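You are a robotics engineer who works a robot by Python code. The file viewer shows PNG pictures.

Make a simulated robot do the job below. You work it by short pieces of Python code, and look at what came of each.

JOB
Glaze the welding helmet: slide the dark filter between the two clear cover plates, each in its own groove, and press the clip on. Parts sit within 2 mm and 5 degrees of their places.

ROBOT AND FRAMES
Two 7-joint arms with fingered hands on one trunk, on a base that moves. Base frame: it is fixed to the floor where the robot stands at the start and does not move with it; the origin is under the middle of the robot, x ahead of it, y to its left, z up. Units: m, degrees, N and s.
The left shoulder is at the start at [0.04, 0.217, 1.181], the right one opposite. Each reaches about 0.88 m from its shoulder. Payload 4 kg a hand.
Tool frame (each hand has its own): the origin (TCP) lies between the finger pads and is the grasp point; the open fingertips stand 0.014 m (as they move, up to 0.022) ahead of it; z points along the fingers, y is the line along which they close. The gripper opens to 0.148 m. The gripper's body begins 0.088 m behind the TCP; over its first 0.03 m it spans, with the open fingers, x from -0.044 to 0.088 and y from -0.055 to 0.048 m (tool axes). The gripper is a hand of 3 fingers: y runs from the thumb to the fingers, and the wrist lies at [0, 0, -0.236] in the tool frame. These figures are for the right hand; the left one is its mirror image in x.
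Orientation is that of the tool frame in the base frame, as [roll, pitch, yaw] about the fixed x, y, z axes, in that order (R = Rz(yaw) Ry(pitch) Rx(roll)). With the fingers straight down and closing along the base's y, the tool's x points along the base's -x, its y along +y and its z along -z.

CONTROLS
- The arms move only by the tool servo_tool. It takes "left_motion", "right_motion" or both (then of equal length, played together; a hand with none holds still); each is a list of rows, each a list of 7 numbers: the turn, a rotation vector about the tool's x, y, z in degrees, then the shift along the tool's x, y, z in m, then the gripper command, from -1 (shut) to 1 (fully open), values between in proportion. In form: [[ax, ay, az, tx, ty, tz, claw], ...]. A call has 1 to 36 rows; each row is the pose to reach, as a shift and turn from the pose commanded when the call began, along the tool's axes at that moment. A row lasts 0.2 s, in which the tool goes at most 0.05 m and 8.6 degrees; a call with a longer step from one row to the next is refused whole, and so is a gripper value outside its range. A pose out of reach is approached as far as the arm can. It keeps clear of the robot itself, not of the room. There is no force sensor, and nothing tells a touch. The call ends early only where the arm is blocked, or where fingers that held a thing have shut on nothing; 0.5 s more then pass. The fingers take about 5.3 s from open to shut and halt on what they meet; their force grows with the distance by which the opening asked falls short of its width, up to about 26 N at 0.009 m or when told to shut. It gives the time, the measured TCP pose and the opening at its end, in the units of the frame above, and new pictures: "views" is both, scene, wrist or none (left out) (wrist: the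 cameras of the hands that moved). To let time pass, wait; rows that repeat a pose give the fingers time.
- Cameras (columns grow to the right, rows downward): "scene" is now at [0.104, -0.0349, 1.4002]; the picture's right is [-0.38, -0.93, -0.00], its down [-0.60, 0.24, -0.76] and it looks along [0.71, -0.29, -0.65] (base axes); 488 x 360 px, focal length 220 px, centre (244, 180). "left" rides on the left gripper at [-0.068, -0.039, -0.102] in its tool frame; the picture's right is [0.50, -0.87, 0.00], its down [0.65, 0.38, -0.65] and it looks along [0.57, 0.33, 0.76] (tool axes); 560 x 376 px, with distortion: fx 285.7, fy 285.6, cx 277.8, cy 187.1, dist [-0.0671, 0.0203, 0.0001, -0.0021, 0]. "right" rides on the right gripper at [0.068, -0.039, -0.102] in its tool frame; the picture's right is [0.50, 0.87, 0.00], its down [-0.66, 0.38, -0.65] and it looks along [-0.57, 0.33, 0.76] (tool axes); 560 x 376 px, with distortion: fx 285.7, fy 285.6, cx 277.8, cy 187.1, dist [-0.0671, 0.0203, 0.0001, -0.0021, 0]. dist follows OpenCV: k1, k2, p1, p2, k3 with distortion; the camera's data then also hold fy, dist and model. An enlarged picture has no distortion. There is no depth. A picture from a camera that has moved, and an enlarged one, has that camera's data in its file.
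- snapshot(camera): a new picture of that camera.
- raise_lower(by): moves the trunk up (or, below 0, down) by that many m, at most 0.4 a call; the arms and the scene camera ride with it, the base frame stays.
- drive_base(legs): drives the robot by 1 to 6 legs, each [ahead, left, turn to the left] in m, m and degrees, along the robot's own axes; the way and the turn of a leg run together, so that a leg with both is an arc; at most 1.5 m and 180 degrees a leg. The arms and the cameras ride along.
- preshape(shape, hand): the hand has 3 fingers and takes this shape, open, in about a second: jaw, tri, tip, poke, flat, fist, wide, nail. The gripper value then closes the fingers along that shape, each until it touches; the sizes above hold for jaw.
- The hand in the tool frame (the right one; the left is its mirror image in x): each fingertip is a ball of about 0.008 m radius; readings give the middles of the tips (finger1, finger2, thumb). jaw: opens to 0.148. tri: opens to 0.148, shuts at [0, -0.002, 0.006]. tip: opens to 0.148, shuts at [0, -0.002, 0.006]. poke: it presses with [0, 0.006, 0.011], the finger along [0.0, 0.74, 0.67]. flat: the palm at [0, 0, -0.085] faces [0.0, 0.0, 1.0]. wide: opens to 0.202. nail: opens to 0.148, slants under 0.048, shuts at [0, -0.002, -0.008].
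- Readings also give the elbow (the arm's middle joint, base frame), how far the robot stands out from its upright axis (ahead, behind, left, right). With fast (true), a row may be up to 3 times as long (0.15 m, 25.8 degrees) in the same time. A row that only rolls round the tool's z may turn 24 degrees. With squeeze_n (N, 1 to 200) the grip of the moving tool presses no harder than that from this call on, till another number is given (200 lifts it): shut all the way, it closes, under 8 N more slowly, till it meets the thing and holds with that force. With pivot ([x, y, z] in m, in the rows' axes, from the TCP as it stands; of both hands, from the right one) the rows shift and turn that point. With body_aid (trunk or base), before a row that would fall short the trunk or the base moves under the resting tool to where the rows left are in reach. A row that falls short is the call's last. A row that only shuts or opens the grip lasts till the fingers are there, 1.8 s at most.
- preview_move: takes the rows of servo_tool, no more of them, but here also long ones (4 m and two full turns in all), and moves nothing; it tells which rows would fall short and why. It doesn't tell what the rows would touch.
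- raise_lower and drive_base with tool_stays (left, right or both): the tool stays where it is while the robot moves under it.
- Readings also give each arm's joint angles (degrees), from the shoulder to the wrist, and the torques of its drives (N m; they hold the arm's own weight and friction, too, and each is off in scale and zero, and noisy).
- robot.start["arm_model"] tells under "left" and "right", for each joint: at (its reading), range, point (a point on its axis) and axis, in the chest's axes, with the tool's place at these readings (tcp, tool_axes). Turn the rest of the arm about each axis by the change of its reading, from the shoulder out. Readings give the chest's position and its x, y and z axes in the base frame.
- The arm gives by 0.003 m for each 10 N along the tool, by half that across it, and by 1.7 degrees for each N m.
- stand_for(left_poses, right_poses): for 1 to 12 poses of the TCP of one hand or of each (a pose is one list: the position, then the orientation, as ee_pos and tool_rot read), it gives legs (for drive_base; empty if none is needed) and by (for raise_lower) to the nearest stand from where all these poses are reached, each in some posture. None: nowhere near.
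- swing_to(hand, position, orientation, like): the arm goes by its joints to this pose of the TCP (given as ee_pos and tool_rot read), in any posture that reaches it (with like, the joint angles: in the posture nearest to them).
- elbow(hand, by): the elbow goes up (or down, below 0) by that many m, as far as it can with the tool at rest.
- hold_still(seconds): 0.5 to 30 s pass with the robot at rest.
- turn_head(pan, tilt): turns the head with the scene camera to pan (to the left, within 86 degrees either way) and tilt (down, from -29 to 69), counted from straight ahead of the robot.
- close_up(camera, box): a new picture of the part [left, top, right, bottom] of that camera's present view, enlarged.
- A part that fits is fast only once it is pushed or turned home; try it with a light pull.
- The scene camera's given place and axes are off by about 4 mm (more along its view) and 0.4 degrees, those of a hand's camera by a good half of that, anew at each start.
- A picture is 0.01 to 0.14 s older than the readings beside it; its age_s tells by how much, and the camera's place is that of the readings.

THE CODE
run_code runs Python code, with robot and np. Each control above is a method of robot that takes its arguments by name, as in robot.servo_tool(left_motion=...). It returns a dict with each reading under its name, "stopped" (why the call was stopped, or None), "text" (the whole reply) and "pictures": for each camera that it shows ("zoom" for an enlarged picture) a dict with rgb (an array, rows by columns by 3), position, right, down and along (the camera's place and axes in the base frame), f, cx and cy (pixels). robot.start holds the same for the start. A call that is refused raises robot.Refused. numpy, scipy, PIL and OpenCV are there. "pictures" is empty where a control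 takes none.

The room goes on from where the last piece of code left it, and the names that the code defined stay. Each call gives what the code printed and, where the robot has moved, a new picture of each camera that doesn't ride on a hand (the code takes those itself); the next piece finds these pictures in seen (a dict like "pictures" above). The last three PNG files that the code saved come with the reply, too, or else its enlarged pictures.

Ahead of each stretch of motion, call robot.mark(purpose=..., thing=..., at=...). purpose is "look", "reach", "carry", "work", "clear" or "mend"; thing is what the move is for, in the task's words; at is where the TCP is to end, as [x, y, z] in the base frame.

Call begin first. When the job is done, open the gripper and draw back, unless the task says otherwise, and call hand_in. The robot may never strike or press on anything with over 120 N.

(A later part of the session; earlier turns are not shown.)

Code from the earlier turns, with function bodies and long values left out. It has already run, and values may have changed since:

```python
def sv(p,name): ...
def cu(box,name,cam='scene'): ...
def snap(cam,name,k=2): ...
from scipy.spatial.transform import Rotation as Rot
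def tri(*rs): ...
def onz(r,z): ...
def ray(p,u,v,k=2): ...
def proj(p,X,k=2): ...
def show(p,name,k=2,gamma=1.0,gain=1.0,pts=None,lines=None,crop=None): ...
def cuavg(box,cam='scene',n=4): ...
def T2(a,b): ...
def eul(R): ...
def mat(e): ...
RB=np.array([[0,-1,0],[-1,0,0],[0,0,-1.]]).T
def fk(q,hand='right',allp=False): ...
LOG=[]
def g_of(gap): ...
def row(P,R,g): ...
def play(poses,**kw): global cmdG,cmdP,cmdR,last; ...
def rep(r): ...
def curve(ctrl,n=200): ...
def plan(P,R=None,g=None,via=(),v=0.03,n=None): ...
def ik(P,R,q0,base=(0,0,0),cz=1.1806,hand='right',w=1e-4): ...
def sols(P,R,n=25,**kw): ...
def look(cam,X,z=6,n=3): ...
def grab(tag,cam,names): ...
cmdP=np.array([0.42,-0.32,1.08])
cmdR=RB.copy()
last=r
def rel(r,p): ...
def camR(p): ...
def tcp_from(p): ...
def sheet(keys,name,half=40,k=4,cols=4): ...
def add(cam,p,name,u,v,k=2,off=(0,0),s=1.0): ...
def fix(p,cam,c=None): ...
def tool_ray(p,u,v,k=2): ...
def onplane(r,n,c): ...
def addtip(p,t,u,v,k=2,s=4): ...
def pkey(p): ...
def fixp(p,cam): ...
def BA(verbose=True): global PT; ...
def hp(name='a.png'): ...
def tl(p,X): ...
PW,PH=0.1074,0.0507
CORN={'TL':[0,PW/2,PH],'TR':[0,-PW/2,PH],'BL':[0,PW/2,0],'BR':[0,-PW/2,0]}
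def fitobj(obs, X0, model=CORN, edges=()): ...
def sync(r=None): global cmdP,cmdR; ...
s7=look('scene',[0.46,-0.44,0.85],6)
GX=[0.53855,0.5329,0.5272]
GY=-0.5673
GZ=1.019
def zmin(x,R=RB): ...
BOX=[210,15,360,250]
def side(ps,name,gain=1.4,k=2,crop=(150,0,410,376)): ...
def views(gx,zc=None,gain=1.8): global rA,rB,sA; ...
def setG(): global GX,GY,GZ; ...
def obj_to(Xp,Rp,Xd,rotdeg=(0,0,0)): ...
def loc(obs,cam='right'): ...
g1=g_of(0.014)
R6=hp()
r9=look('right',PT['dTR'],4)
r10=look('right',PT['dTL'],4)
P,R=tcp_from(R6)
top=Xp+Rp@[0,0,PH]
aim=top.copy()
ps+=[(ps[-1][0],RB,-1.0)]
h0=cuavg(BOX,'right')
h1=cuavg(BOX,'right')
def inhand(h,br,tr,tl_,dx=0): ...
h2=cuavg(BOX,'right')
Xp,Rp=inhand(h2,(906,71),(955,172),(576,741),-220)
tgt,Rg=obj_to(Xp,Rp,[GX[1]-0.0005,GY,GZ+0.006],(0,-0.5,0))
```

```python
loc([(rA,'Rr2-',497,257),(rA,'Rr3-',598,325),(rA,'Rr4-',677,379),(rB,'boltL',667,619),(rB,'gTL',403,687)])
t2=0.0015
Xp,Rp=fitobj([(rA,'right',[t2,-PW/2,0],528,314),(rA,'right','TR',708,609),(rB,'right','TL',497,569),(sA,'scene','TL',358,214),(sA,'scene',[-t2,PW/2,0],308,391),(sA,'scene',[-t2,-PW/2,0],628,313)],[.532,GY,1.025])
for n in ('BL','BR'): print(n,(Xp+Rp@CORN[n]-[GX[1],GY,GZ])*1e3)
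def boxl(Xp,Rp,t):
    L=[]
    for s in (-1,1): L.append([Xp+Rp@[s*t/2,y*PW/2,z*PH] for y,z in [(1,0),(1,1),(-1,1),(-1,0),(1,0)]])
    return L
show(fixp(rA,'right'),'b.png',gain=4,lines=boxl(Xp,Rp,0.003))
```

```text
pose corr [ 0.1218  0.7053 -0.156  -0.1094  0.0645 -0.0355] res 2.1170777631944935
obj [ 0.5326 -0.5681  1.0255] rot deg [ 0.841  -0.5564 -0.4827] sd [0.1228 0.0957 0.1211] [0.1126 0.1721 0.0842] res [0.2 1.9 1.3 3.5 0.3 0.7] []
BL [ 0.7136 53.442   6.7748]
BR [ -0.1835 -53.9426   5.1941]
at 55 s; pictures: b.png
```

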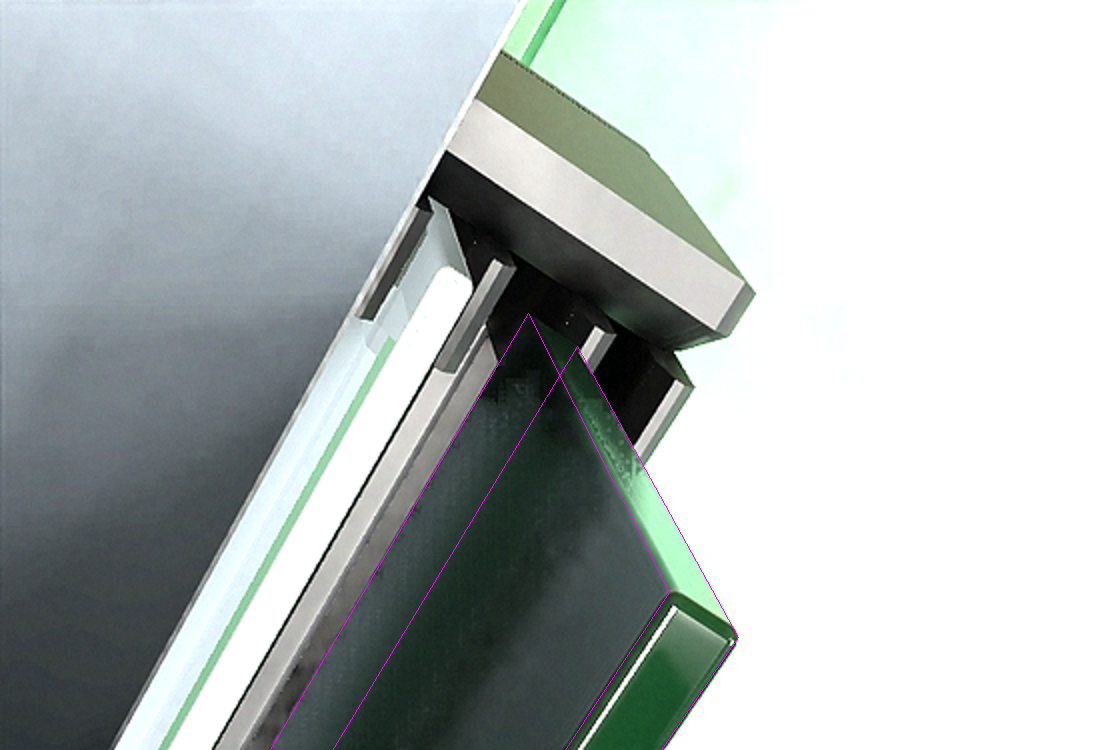

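```python
P1,Rn=obj_to(Xp,Rp,[GX[1],GY,GZ+0.002],(0,-0.3,0))
P2=P1+[0,0,-0.011]; print(P1,P2)
robot.mark(purpose='work',thing='dark filter',at=[float(x) for x in P2])
ps=plan(P1,Rn,n=3)+[(P1+(P2-P1)*u,Rn,-1.0) for u in (0.1,0.25,0.45,0.7,0.9,1)]
r=play(ps); R10=hp(); views(GX[1],gain=2.2)
```

```text
[ 0.53   -0.5681  1.0644] [ 0.53   -0.5681  1.0534]
t 57.0 stopped None pos [0.5282, -0.5681, 1.0546] rot [-177.1, -1.4, -91.0] gap 0.0024
  err mm [-1.7887 -0.0029  1.2288] tips [[0.0064, 0.0034, 0.0059], [-0.0049, 0.0032, 0.0036], [0.0004, -0.0115, 0.006]]
  q [114.3, 59.1, -111.5, 58.0, -118.3, 113.6, -39.4] tau [20.99, -5.56, 7.71, -0.35, -0.02, -0.11, 0.03] elbow [0.238, -0.5149, 1.2591] chest [0.004, -0.0029, 1.1805]
camTCP [ 0.5292 -0.5677  1.0546] [-177.03   -1.5   -91.01] d [-0.8027  0.4342  1.2088]
at 57 s; pictures: scene, a.png, b.png, c.png
```

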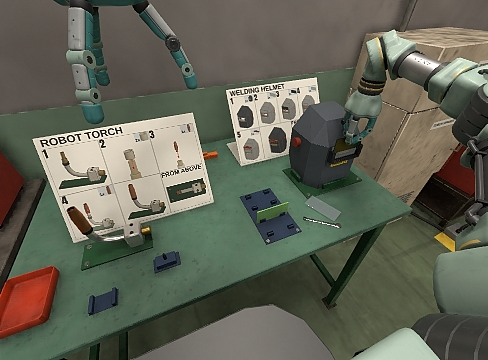

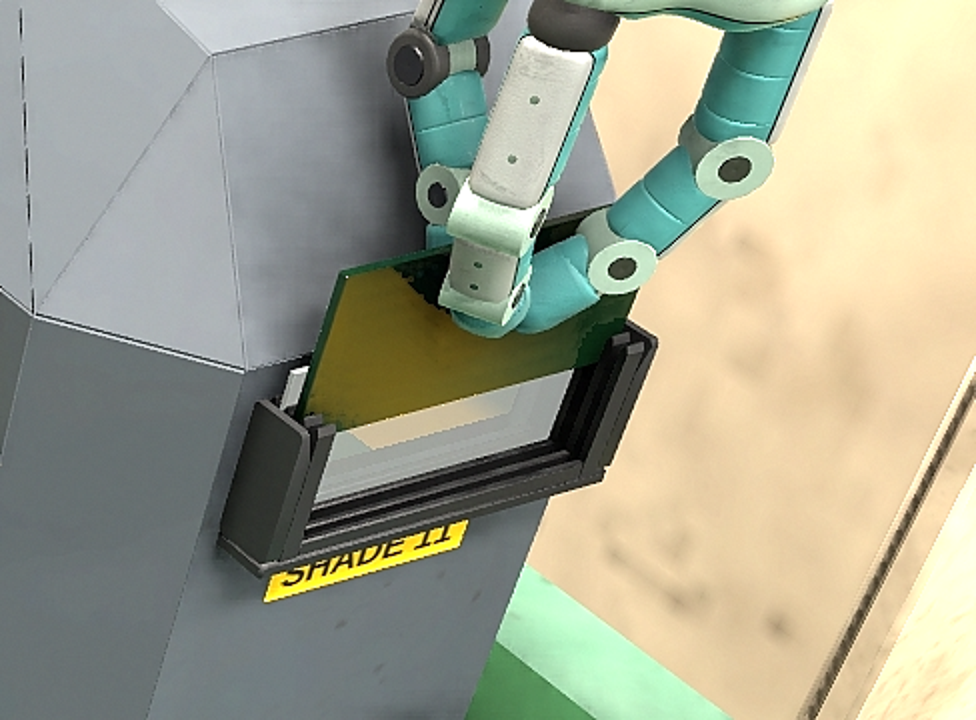

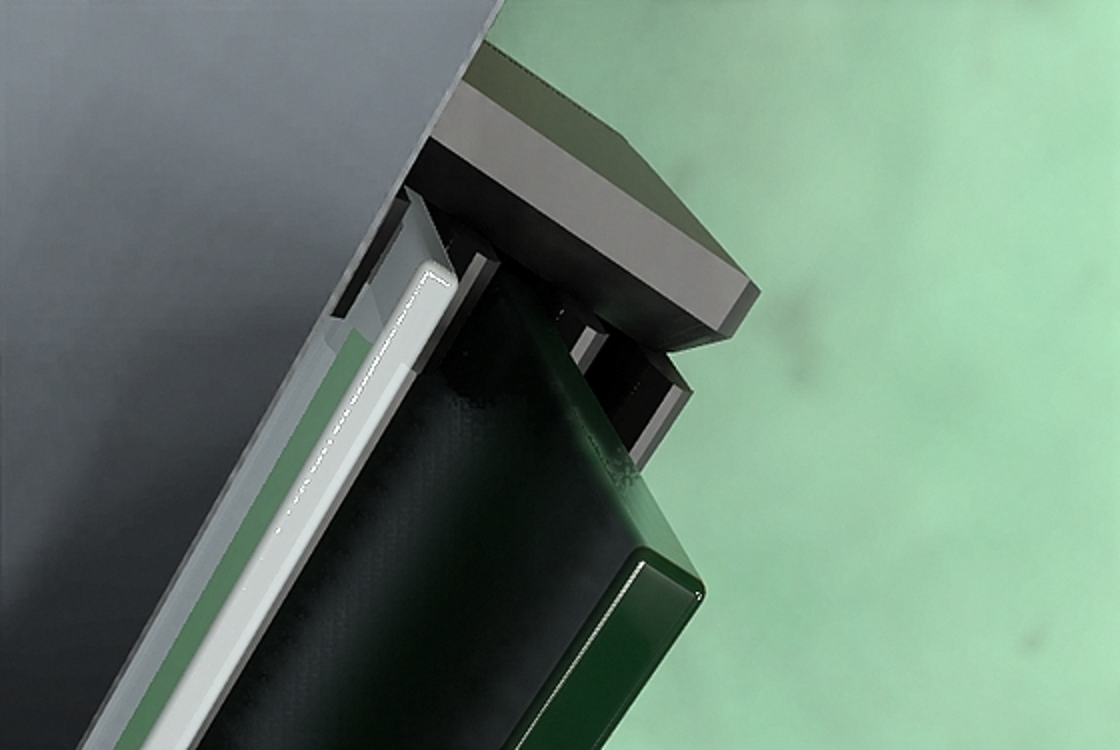

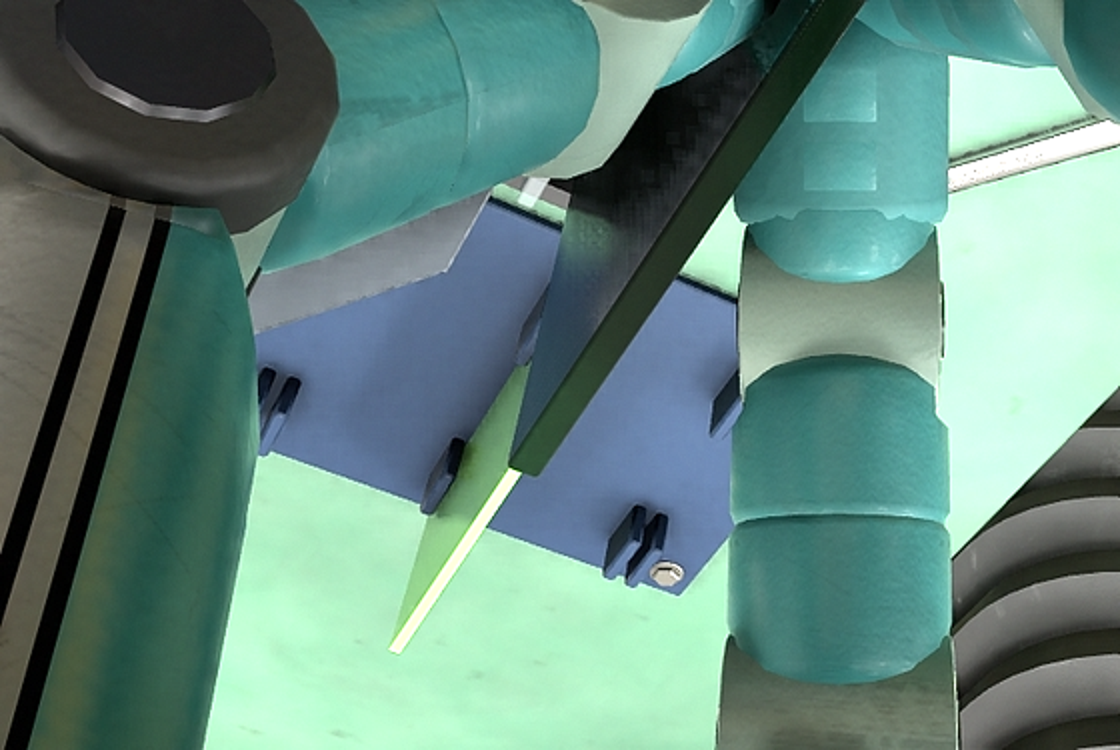

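```python
r=play([(cmdP+[0,0,-0.0015],cmdR,-1.0),(cmdP+[-0.0004,0,-0.0015],cmdR,g1),(cmdP+[-0.0008,0,-0.0015],cmdR,g1)]); R12=hp(); views(GX[1],gain=2.2)
```

```text
t 58.7 stopped None pos [0.5276, -0.5676, 1.0523] rot [-177.1, -1.4, -91.0] gap 0.015
  err mm [-1.5887  0.4971  0.4288] tips [[0.0132, 0.0073, 0.006], [-0.0127, 0.0067, 0.0052], [0.0004, -0.0165, 0.0054]]
  q [114.2, 59.5, -111.4, 58.8, -118.4, 113.5, -38.9] tau [22.28, -5.65, 7.45, -0.22, -0.18, 0.0, 0.01] elbow [0.2359, -0.5155, 1.2592] chest [0.0039, -0.0029, 1.1805]
camTCP [ 0.526  -0.5676  1.05  ] [-177.02   -1.53  -90.98] d [-3.2137  0.4569 -1.8357]
at 59 s; pictures: scene, a.png, b.png, c.png
```

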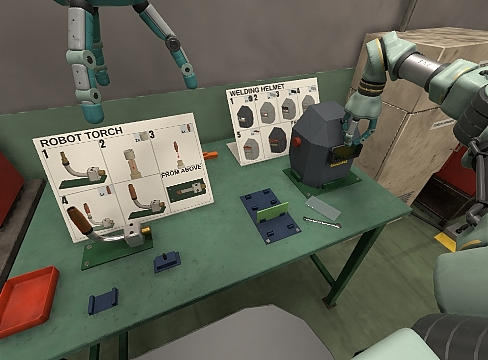

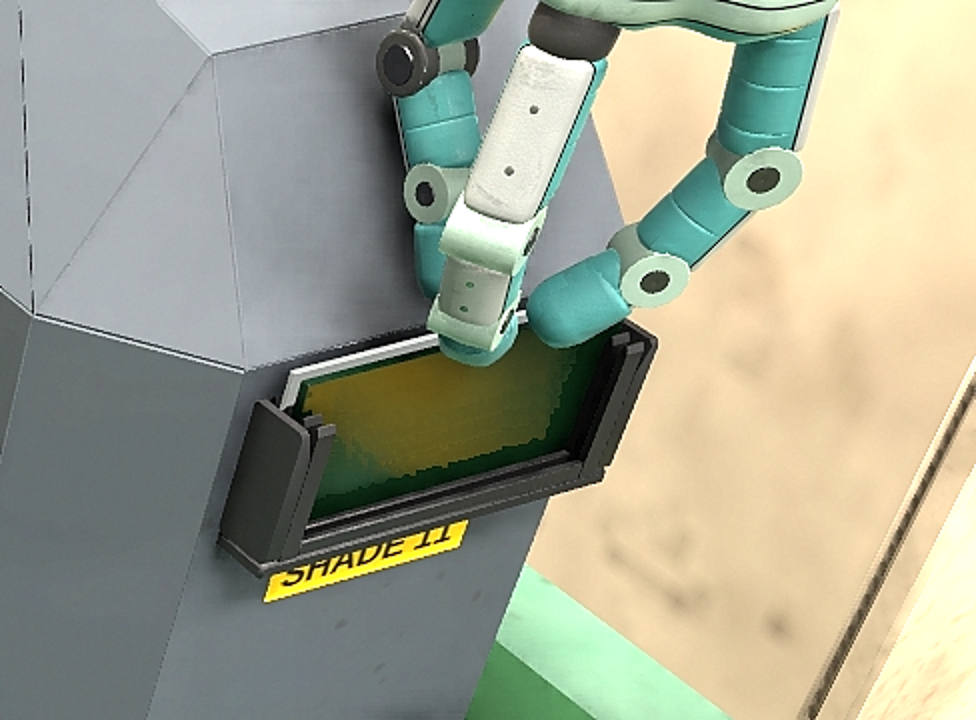

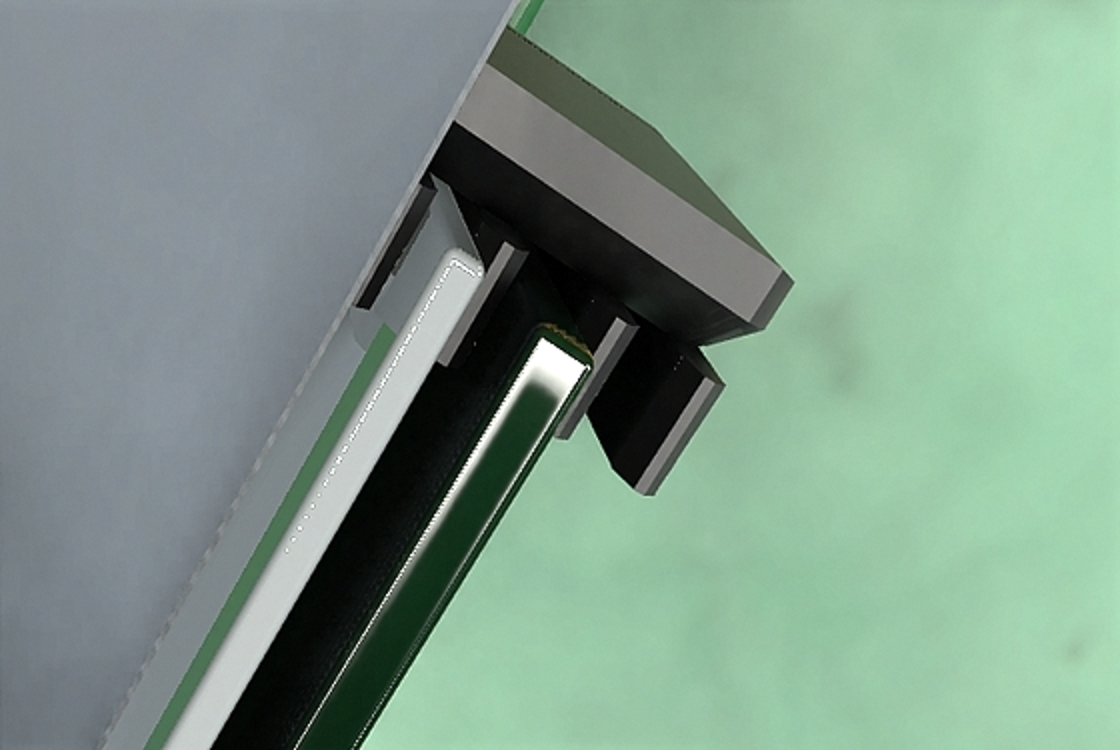

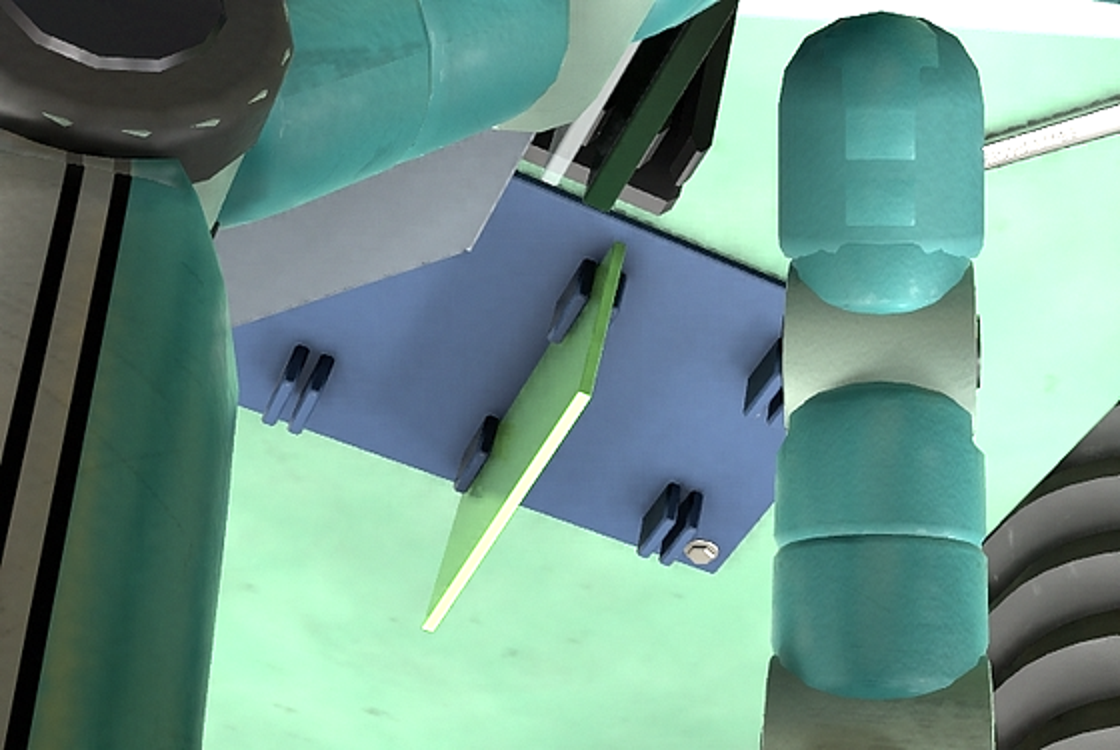

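```python
def Rz(a): return Rot.from_euler('z',a,degrees=True).as_matrix()
def Ry(a): return Rot.from_euler('y',a,degrees=True).as_matrix()
RH=Ry(-90)@RB; print(RH,eul(RH))
Rd=Rz(-66)@RB
seq=[([0.47,-0.54,1.07],RB,g1),([0.462,-0.468,0.89],Rd,g1),([0.462,-0.468,0.862],Rd,g1),([0.42,-0.55,0.862],RB,g1),([0.352,-0.56,0.862],RB,g1),([0.34,-0.56,0.89],RB,g1),([0.30,-0.56,0.89],Ry(-45)@RB,g1),([0.29,-0.56,0.85],RH,g1),([0.33,-0.56,0.85],RH,g1),([0.40,-0.56,0.95],RH,g1),([0.44,-0.56,1.0],Ry(-45)@RB,g1),([0.50,-0.567,1.07],RB,g1)]
print(robot.preview_move(right_motion=[row(*p) for p in seq])['text'])
q=np.array(last['right_joint angles'])
for p in seq:
    q,e,el=ik(p[0],p[1],q); print(np.round(q),round(e,3),el)
```

```text
[[ 0. -0.  1.]
 [-1.  0.  0.]
 [ 0. -1. -0.]] [-90.0, 0.0, -90.0]
every row is in reach
right fingertips at the last pose, as now bent (base frame): [[0.491, -0.579, 1.065], [0.492, -0.553, 1.066], [0.515, -0.566, 1.065]]
[ 122.   67. -114.   75. -122.  122.  -36.] 0.0 [ 0.1867 -0.539   1.2621]
[  92.   69. -103.   93. -118.   94.   61.] 0.0 [ 0.1923 -0.5462  1.1827]
[  89.   69. -103.   92. -117.   90.   63.] 0.0 [ 0.1959 -0.5443  1.1722]
[  92.   77. -108.   88. -115.   88.  -15.] 0.0 [ 0.1438 -0.5649  1.1777]
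[  93.   88. -108.   99. -119.   89.  -15.] 0.0 [ 0.0754 -0.5789  1.1752]
[  95.   91. -105.  102. -121.   96.  -18.] 0.0 [ 0.0576 -0.5804  1.1767]
[ 115.  129. -122.  122. -119.   50.  -18.] 0.0 [-0.1501 -0.5129  1.0789]
[ 130.  147. -146.   98.  -12.   37. -141.] 0.0 [-0.1733 -0.428   0.97  ]
[ 137.  146. -147.   97.  -19.   32. -133.] 0.0 [-0.1452 -0.4311  0.9484]
[ 136.  134. -144.  109.   -9.   11. -121.] 0.0 [-0.1126 -0.4907  0.9924]
[ 124.  105. -117.  113.   93.  -63. -150.] 0.0 [-0.0109 -0.5749  1.1344]
[ 124.   59. -125.   60.  145. -115. -146.] 0.0 [ 0.2179 -0.5163  1.2834]
at 59 s; pictures: scene
```

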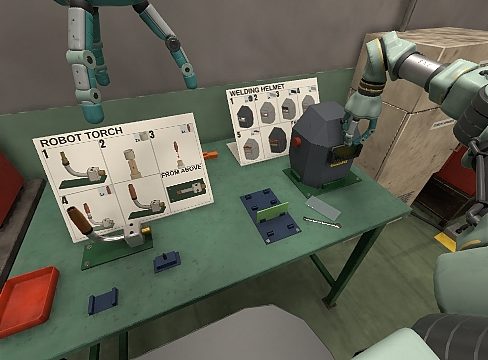

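```python
robot.mark(purpose='mend',thing='clear cover plate',at=[0.462,-0.468,0.864])
r=play(plan([0.462,-0.468,0.895],Rd,via=[[0.475,-0.55,1.085],[0.44,-0.48,1.0],[0.458,-0.468,0.93]],n=14))
R13=hp()
sP=look('scene',[0.43,-0.50,0.86],4); show(sP,'b.png',gain=1.3)
```

```text
t 62.8 stopped None pos [0.4613, -0.4673, 0.8957] rot [179.8, -0.3, -155.8] gap 0.0152
  err mm [-0.7  0.7  0.7] tips [[0.0132, 0.0073, 0.006], [-0.0129, 0.0091, 0.0048], [0.0004, -0.0165, 0.0054]]
  q [93.4, 69.6, -103.3, 93.7, -118.4, 95.7, 60.8] tau [19.11, -1.4, 9.06, -0.02, 0.05, 0.08, -0.07] elbow [0.1954, -0.5503, 1.1839] chest [0.0036, -0.0028, 1.1808]
camTCP [ 0.4577 -0.4684  0.8955] [ 179.8    -0.22 -155.82] d [-4.3089 -0.3669  0.4787]
at 63 s; pictures: scene, a.png, b.png
```

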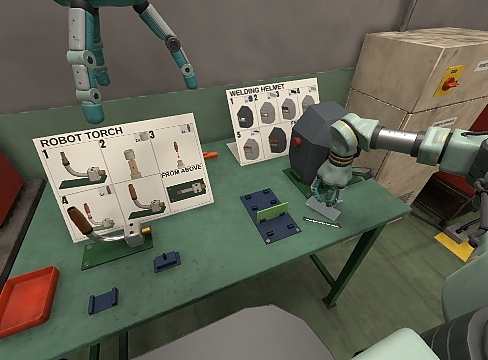

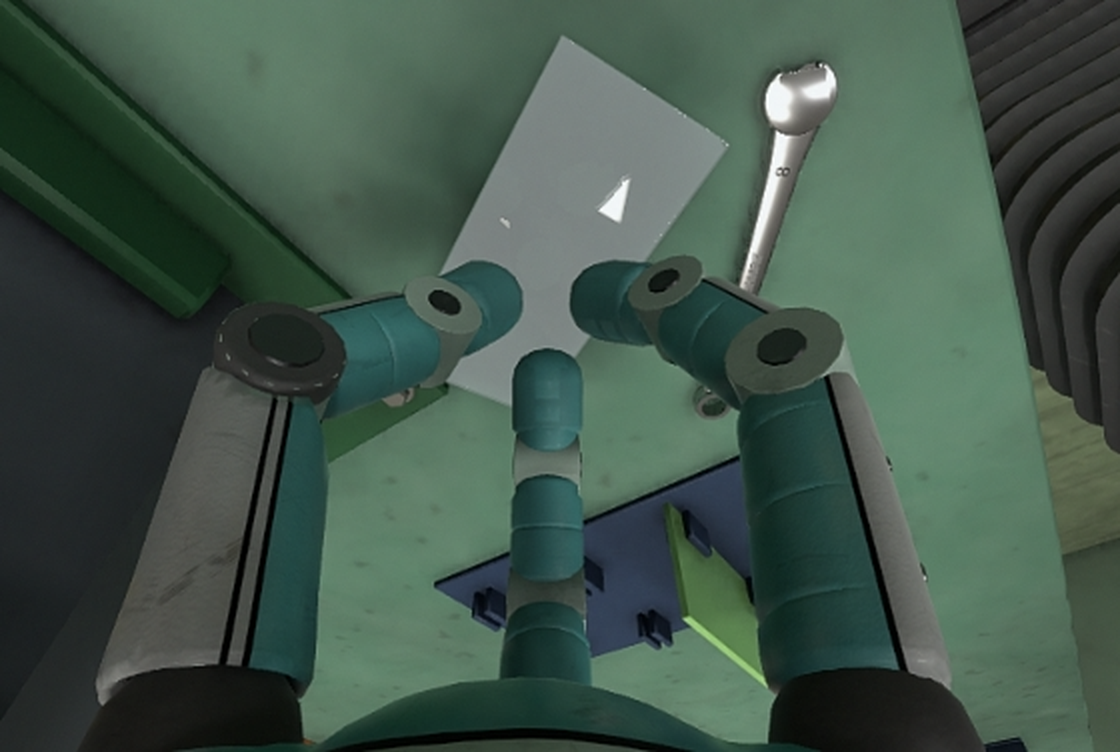

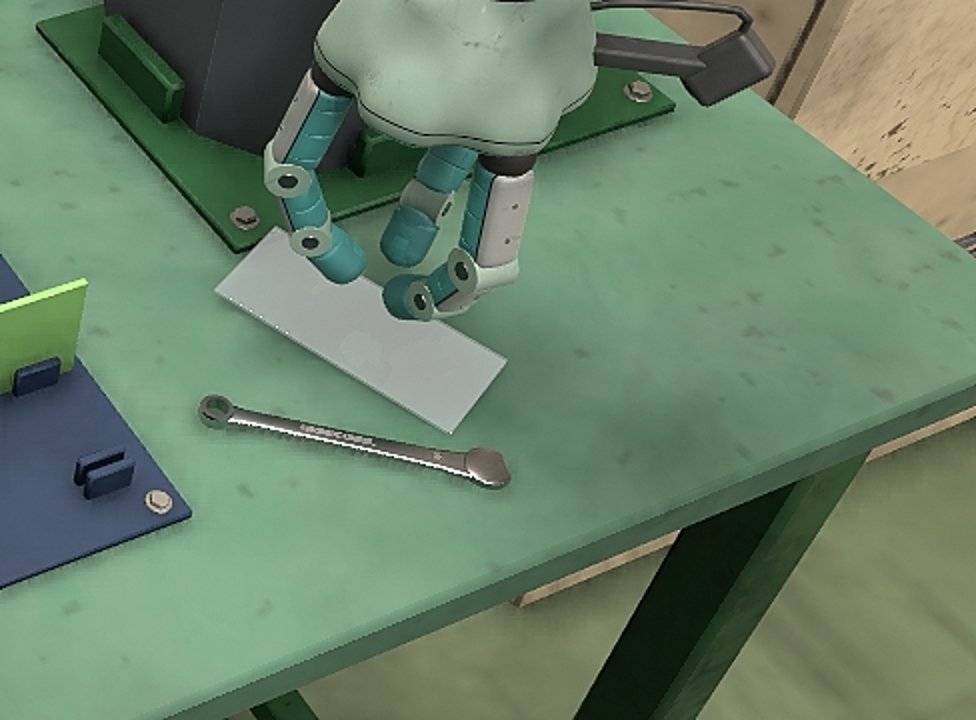

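```python
rP=cuavg([260,0,520,175],'right'); show(rP,'a.png',gain=1.6)
sE=look('scene',[0.345,-0.54,0.848],6); show(sE,'b.png',gain=1.6)
rQ=cuavg([300,170,560,345],'right'); show(rQ,'c.png',gain=1.6)
```

```text
at 63 s; pictures: a.png, b.png, c.png
```

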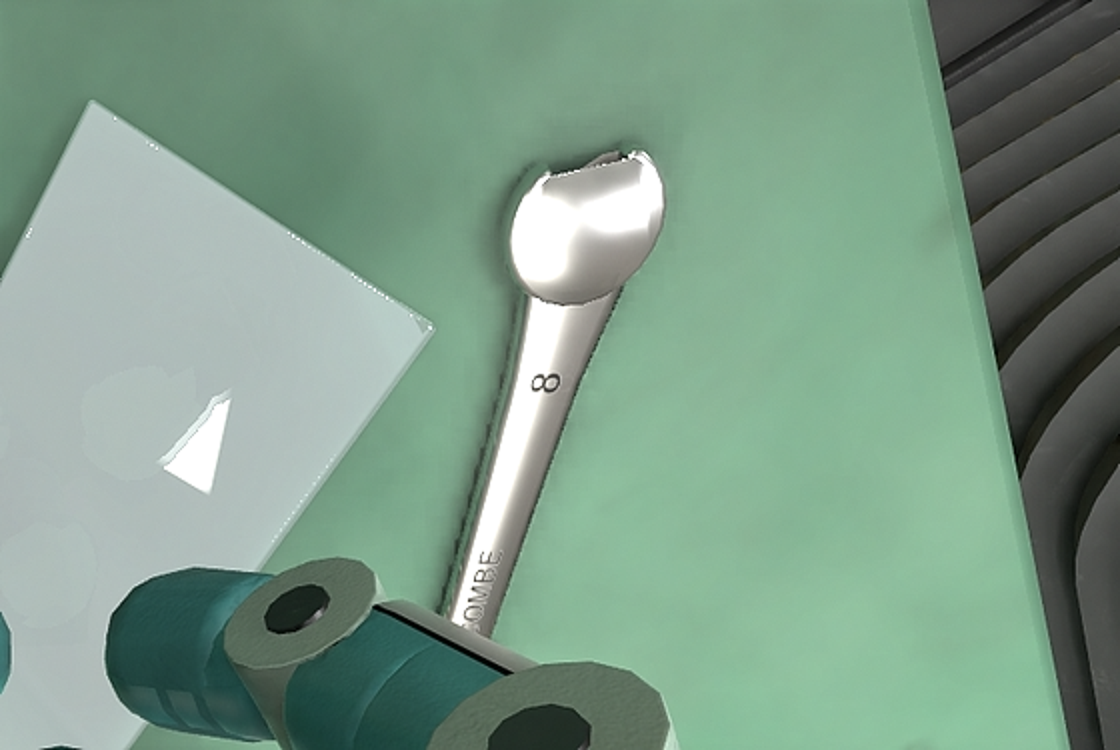

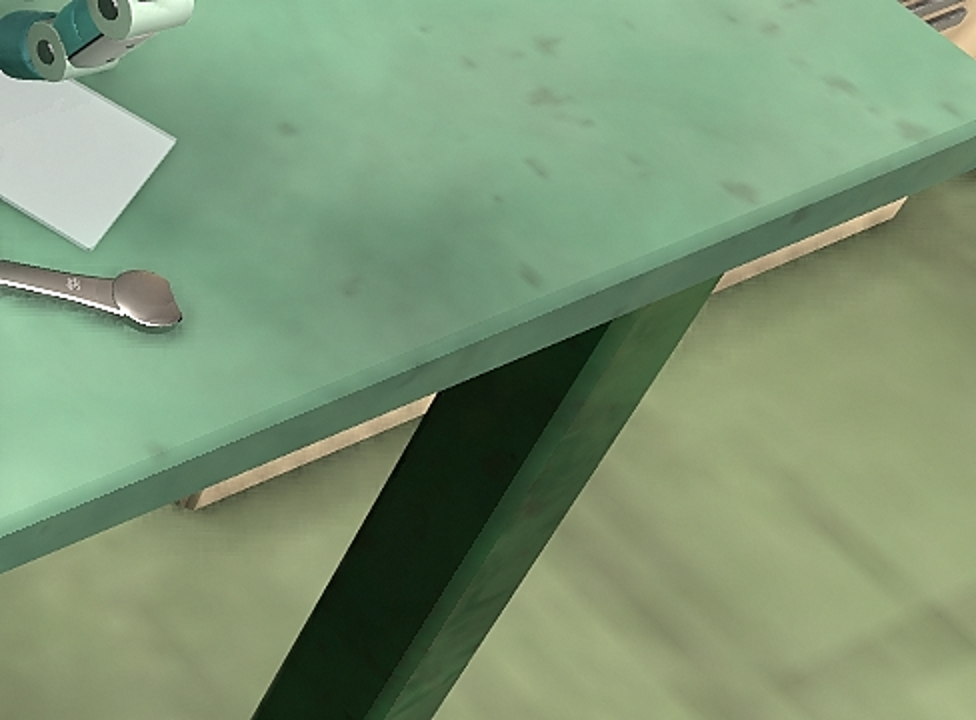

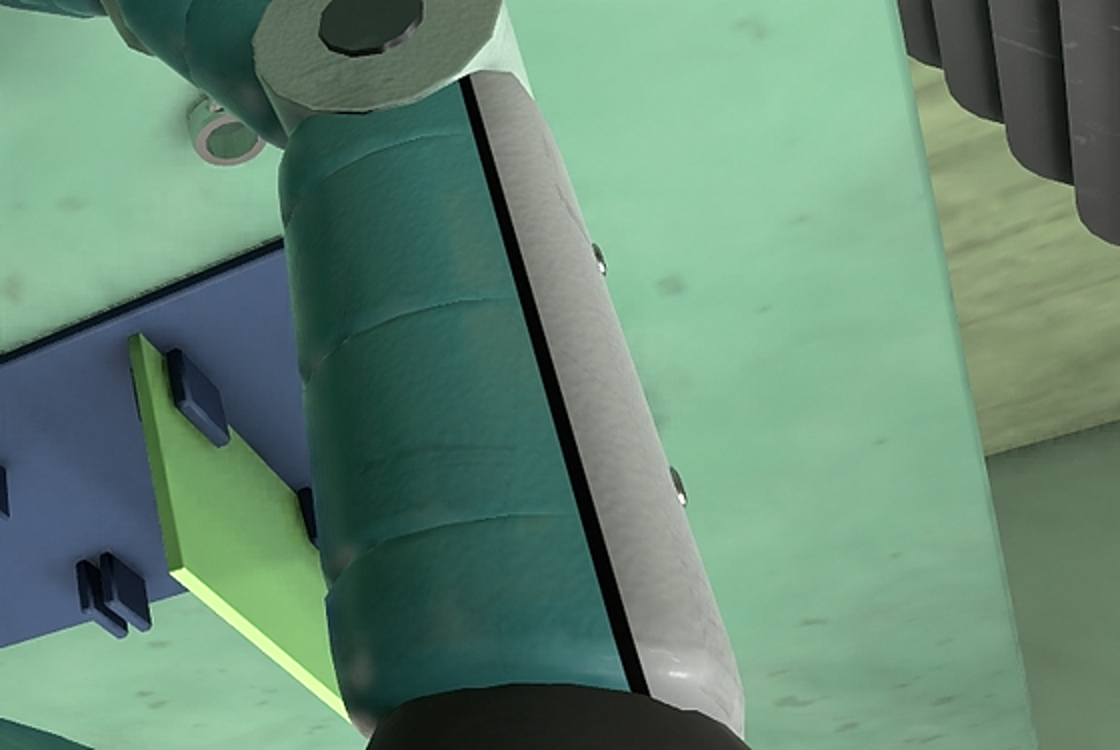

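```python
add('right',rP,'fD',92,100); add('right',rP,'fC',436,327); add('scene',sE,'fD',175,139); add('scene',sE,'fC',92,247); add('scene',s7,'fC',693,457)
add('right',rQ,'wrench',229,140); add('right',rQ,'gTR',176,570); add('scene',sP,'boltR',160,499); add('scene',sP,'hbolt',246,214); add('scene',sP,'hbolt2',641,87)
BA(['fC','fD','wrench']); setG()
ZT=PT['fC'][2]-0.0018; print('ZT',ZT)
q=fixp(sE,'scene')
for uv in [(0,517),(300,395),(650,252),(975,121)]: print('flat end',onz(ray(q,*uv),ZT))
for uv in [(0,537),(400,375),(975,137)]: print('bevel low',[onz(ray(q,*uv),ZT-d)[0].round(4) for d in (0,0.003,0.004,0.005)])
q=fixp(rP,'right')
for uv in [(908,5),(963,290),(1042,700)]: print('flat end',onz(ray(q,*uv),ZT))
for uv in [(927,5),(981,290),(1060,700)]: print('bevel low',[onz(ray(q,*uv),ZT-d)[0].round(4) for d in (0,0.003,0.004,0.005)])
print('under',onplane(ray(fixp(sE,'scene'),437,392),[1,0,0],0.343))
q=fixp(sP,'scene')
A=onz(ray(q,277,226),ZT+0.0065); B=onz(ray(q,215,290),ZT+0.0063); print(A,B,np.linalg.norm(A-PT['fD']),np.linalg.norm(B-PT['fC']),(A+B+PT['fC']+PT['fD'])/4)
print('wrench head',[onz(ray(fixp(rP,'right'),*uv),ZT+0.003) for uv in [(535,168),(645,150),(508,235)]])
```

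```text
scene [-1.1923  5.4073 -1.6899 -0.0609  0.2296  0.3958 -0.0088] [1.1308 1.3195 1.2796 0.0974 0.0959 0.0739 0.0963]
right [ 1.5568 -0.6061 -1.9592  0.0608  0.1519 -0.016  -0.1369] [0.3509 0.3042 0.7161 0.0592 0.0785 0.0779 0.1007]
[(1.4146, [0.39, -0.27, -0.16, 0.03, 0.02, 0.01]), (0.9976, [0.48, 0.73, 0.42, -0.02, 0.03, -0.02]), (1.1796, [-0.38, -0.22, -0.76, 0.01, -0.01, 0.0]), (1.041, [-0.24, 0.33, 0.43, 0.02, -0.02, 0.02]), (1.0767, [1.04, -0.66, -0.54, 0.03, 0.04, 0.01]), (1.2004, [0.2, -0.41, 0.11, -0.0, -0.02, 0.0]), (1.1817, [-0.34, -0.04, -0.23, -0.05, 0.01, -0.02])]
rms 0.5443664544252564 []
fC [ 0.4015 -0.4639  0.85  ] [0.4 0.5 0.8]
fD [ 0.4225 -0.5097  0.8499] [0.4 0.5 0.9]
wrench [ 0.4456 -0.3838  0.8537] [0.4 0.5 0.8]
[np.float64(0.5378509337060634), np.float64(0.5322009337060635), np.float64(0.5265009337060634)] -0.5681410734309413 1.0195077123284295
ZT 0.8482022150855518
flat end [ 0.3455 -0.3898  0.8482]
flat end [ 0.345  -0.4815  0.8482]
flat end [ 0.3446 -0.5988  0.8482]
flat end [ 0.3437 -0.7186  0.8482]
bevel low [np.float64(0.341), np.float64(0.3423), np.float64(0.3428), np.float64(0.3432)]
bevel low [np.float64(0.34), np.float64(0.3413), np.float64(0.3417), np.float64(0.3422)]
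bevel low [np.float64(0.3396), np.float64(0.3409), np.float64(0.3414), np.float64(0.3418)]
flat end [ 0.3453 -0.4649  0.8482]
flat end [ 0.3455 -0.4285  0.8482]
flat end [ 0.3461 -0.3506  0.8482]
bevel low [np.float64(0.3436), np.float64(0.3423), np.float64(0.3418), np.float64(0.3414)]
bevel low [np.float64(0.3437), np.float64(0.3424), np.float64(0.3419), np.float64(0.3415)]
bevel low [np.float64(0.3437), np.float64(0.3424), np.float64(0.342), np.float64(0.3415)]
under [ 0.343  -0.5355  0.8232]
[ 0.5203 -0.4667  0.8547] [ 0.4986 -0.4194  0.8545] 0.10699540107274991 0.10684432302064927 [ 0.4607 -0.4649  0.8523]
wrench head [array([ 0.3848, -0.4745,  0.8512]), array([ 0.3738, -0.4689,  0.8512]), array([ 0.3901, -0.4695,  0.8512])]
at 63 s; pictures: none, as the robot has not moved
```

```python
c0=np.array([0.4607,-0.4649,0]); th=Rz(-66)@[1,0,0]
P0=c0+0.003*th+[0.0012,0,0.8625]
ps=plan(P0,n=6)
sv_=(cmdP,cmdR); cmdP=P0
ps+=plan([0.446,-0.515,0.8602],Rz(-46)@RB,via=[[0.458,-0.495,0.8615]],n=8); cmdP,cmdR=sv_
r=play(ps); R14=hp()
sP=look('scene',[0.42,-0.52,0.86],4); show(sP,'b.png',gain=1.3)
```

```text
t 66.1 stopped None pos [0.4474, -0.5122, 0.8686] rot [-180.0, 0.9, -136.1] gap 0.0142
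  err mm [1.4 2.8 8.4] tips [[0.0132, 0.0073, 0.006], [-0.0139, 0.0065, 0.0057], [0.0, -0.0153, 0.0069]]
  q [89.8, 72.9, -104.0, 88.5, -115.6, 89.3, 35.3] tau [6.99, 1.93, 1.1, -0.76, -1.18, 0.51, 0.01] elbow [0.1768, -0.5558, 1.1765] chest [0.0034, -0.0005, 1.181]
camTCP [ 0.4477 -0.5128  0.8678] [ 179.94    0.8  -136.23] d [1.6859 2.1905 7.6   ]
at 66 s; pictures: scene, a.png, b.png
```

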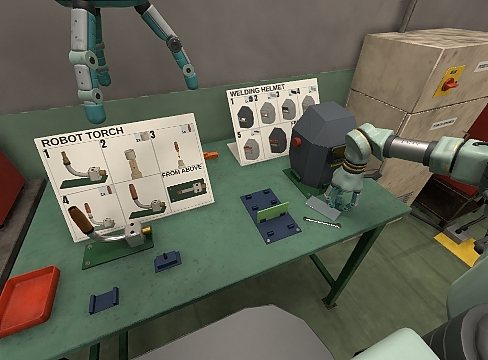

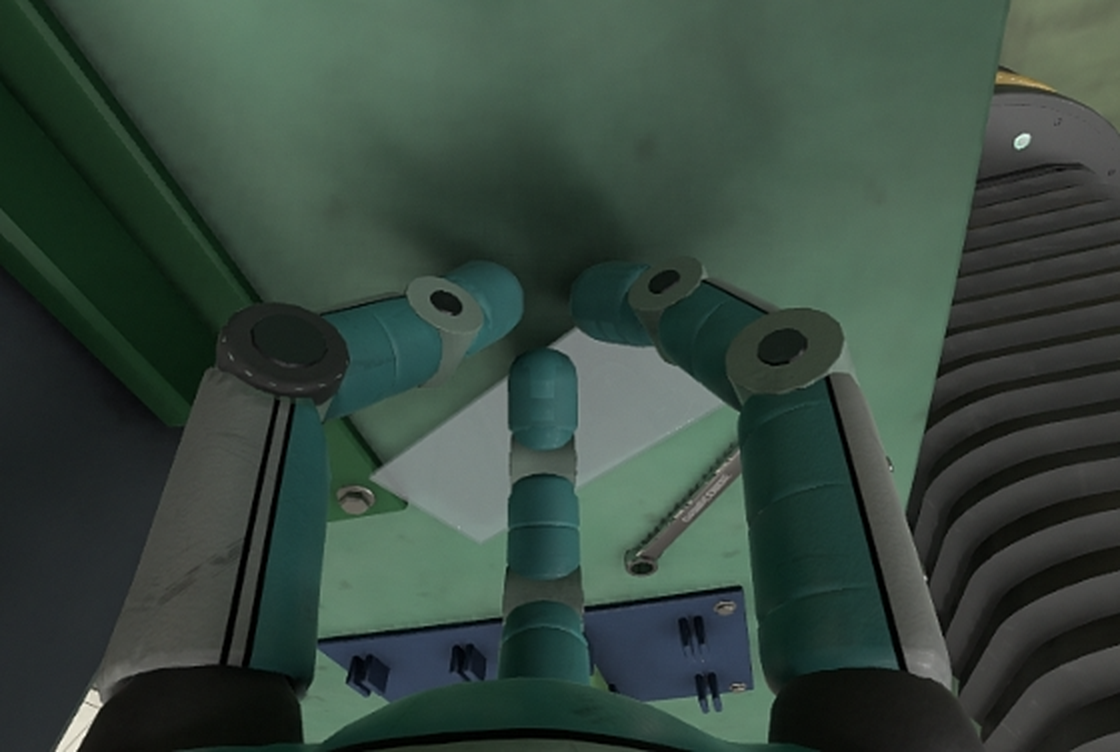

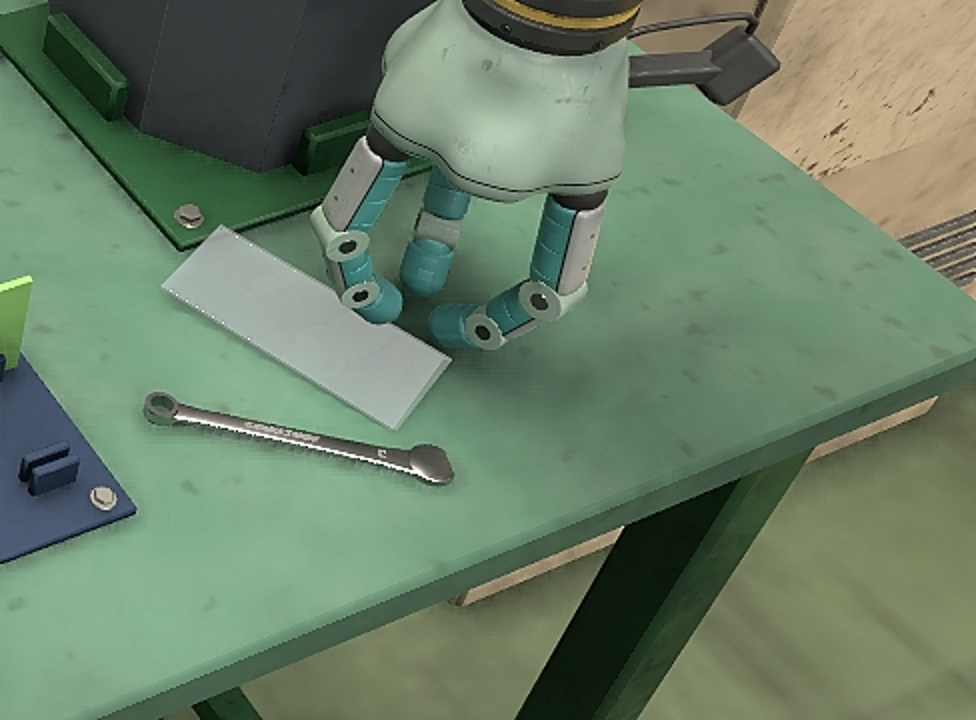

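```python
def jac(q):
    P,R=fk(q); J=np.zeros((6,7))
    for i in range(7):
        d=np.array(q,float); d[i]+=0.01; P2,R2=fk(d); J[:3,i]=(P2-P)/np.radians(.01); J[3:,i]=Rot.from_matrix(R2@R.T).as_rotvec()/np.radians(.01)
    return J
def force(r,r0):
    J=jac(r['right_joint angles']); dt=np.array(r['right_joint torques'])-r0['right_joint torques']; W=1/np.array([1,1,.6,.5,.2,.2,.1])
    F=np.linalg.lstsq(-(J[:3]*W).T,dt*W,rcond=None)[0]; return F,dt+J[:3].T@F
print(force(LOG[-1][2],LOG[-2][2]))
sZ=look('scene',cmdP,6); q=fixp(sZ,'scene')
P=np.array(last['right_ee_pos']); R=mat(last['right_tool_rot'])
def circles(q,P,R,tips,rad=0.008):
    out=[]
    for t in tips:
        c=P+R@np.array(t); d=c-q['position']; d/=np.linalg.norm(d); a=np.cross(d,[0,0,1]); a/=np.linalg.norm(a); b=np.cross(d,a)
        out.append([c+rad*(a*np.cos(x)+b*np.sin(x)) for x in np.linspace(0,2*np.pi,30)])
    return out
show(q,'a.png',gain=1.6,lines=circles(q,P,R,last['right_fingertips']))
rZ=cuavg([150,120,400,320],'right'); q=fixp(rZ,'right')
show(q,'b.png',gain=1.8,pts=[PT['hbolt'],PT['wrench'],PT['boltR'],A,B,PT['fD']],lines=circles(q,*tcp_from(rZ),last['right_fingertips']))
```

```text
(array([ 2.6953,  5.4593, 24.3792]), array([-1.366 ,  0.3331,  0.6988,  0.6758, -0.177 ,  0.0287,  0.0801]))
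at 66 s; pictures: a.png, b.png
```

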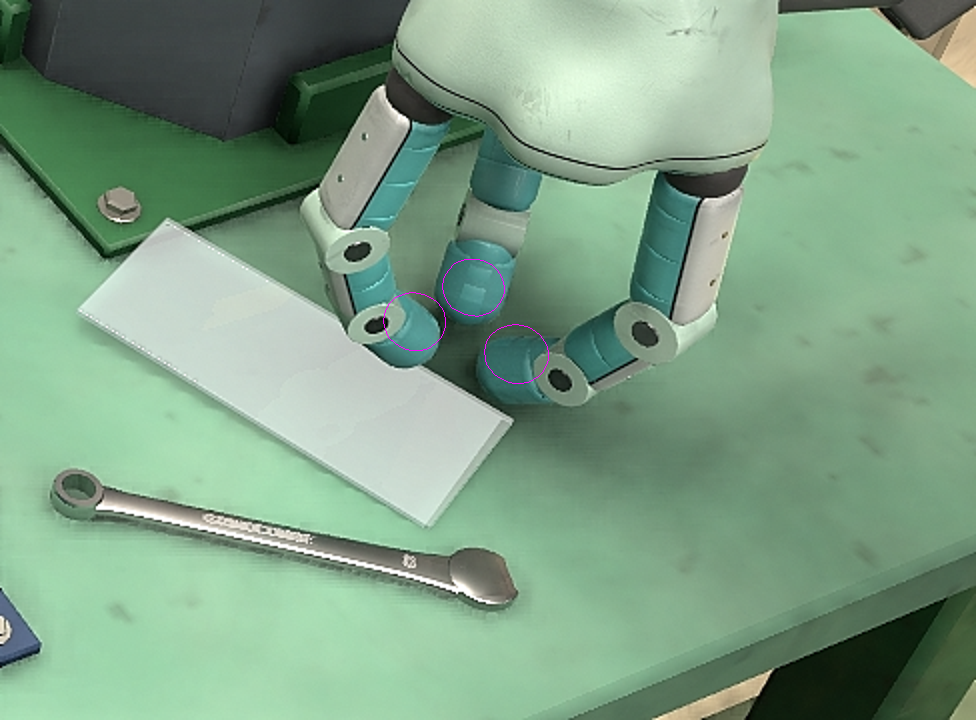

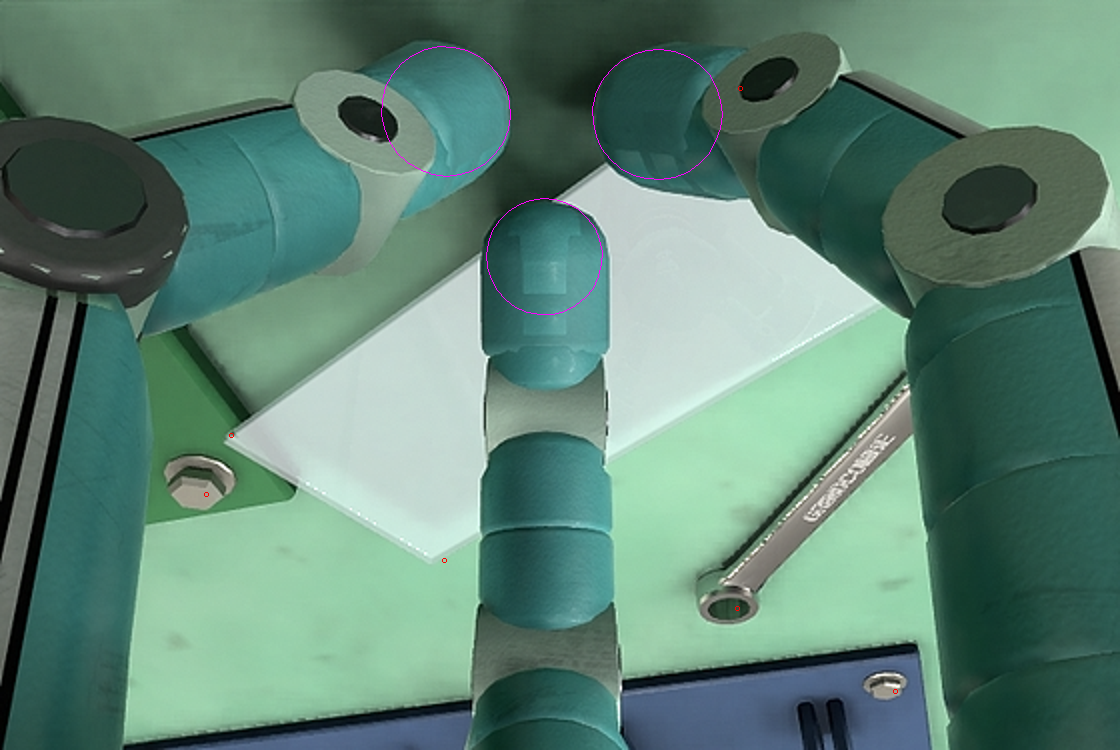

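```python
Pc=c0-0.0105*th+[0.0008,0,0.878]
r=play(plan(Pc,Rd,g_of(0.076),via=[[0.446,-0.515,0.885],[0.455,-0.47,0.884]],n=13)); R15=hp(); rfree=r
sP=look('scene',[0.45,-0.47,0.87],5); show(sP,'b.png',gain=1.3)
```

```text
t 69.2 stopped None pos [0.4571, -0.4543, 0.8794] rot [179.9, 0.2, -156.0] gap 0.0751
  err mm [-0.1293  1.0078  1.4   ] tips [[0.0391, 0.0232, 0.0061], [-0.0393, 0.023, 0.0059], [0.0003, -0.0461, 0.0064]]
  q [89.2, 69.7, -100.8, 96.3, -119.7, 93.4, 64.8] tau [17.48, 0.62, 9.43, 0.6, -0.22, -0.09, 0.03] elbow [0.1935, -0.5498, 1.1744] chest [0.0059, -0.0023, 1.1814]
camTCP [ 0.4544 -0.4543  0.8774] [ 179.94    0.25 -156.02] d [-2.8533  0.9937 -0.5638]
at 69 s; pictures: scene, a.png, b.png
```

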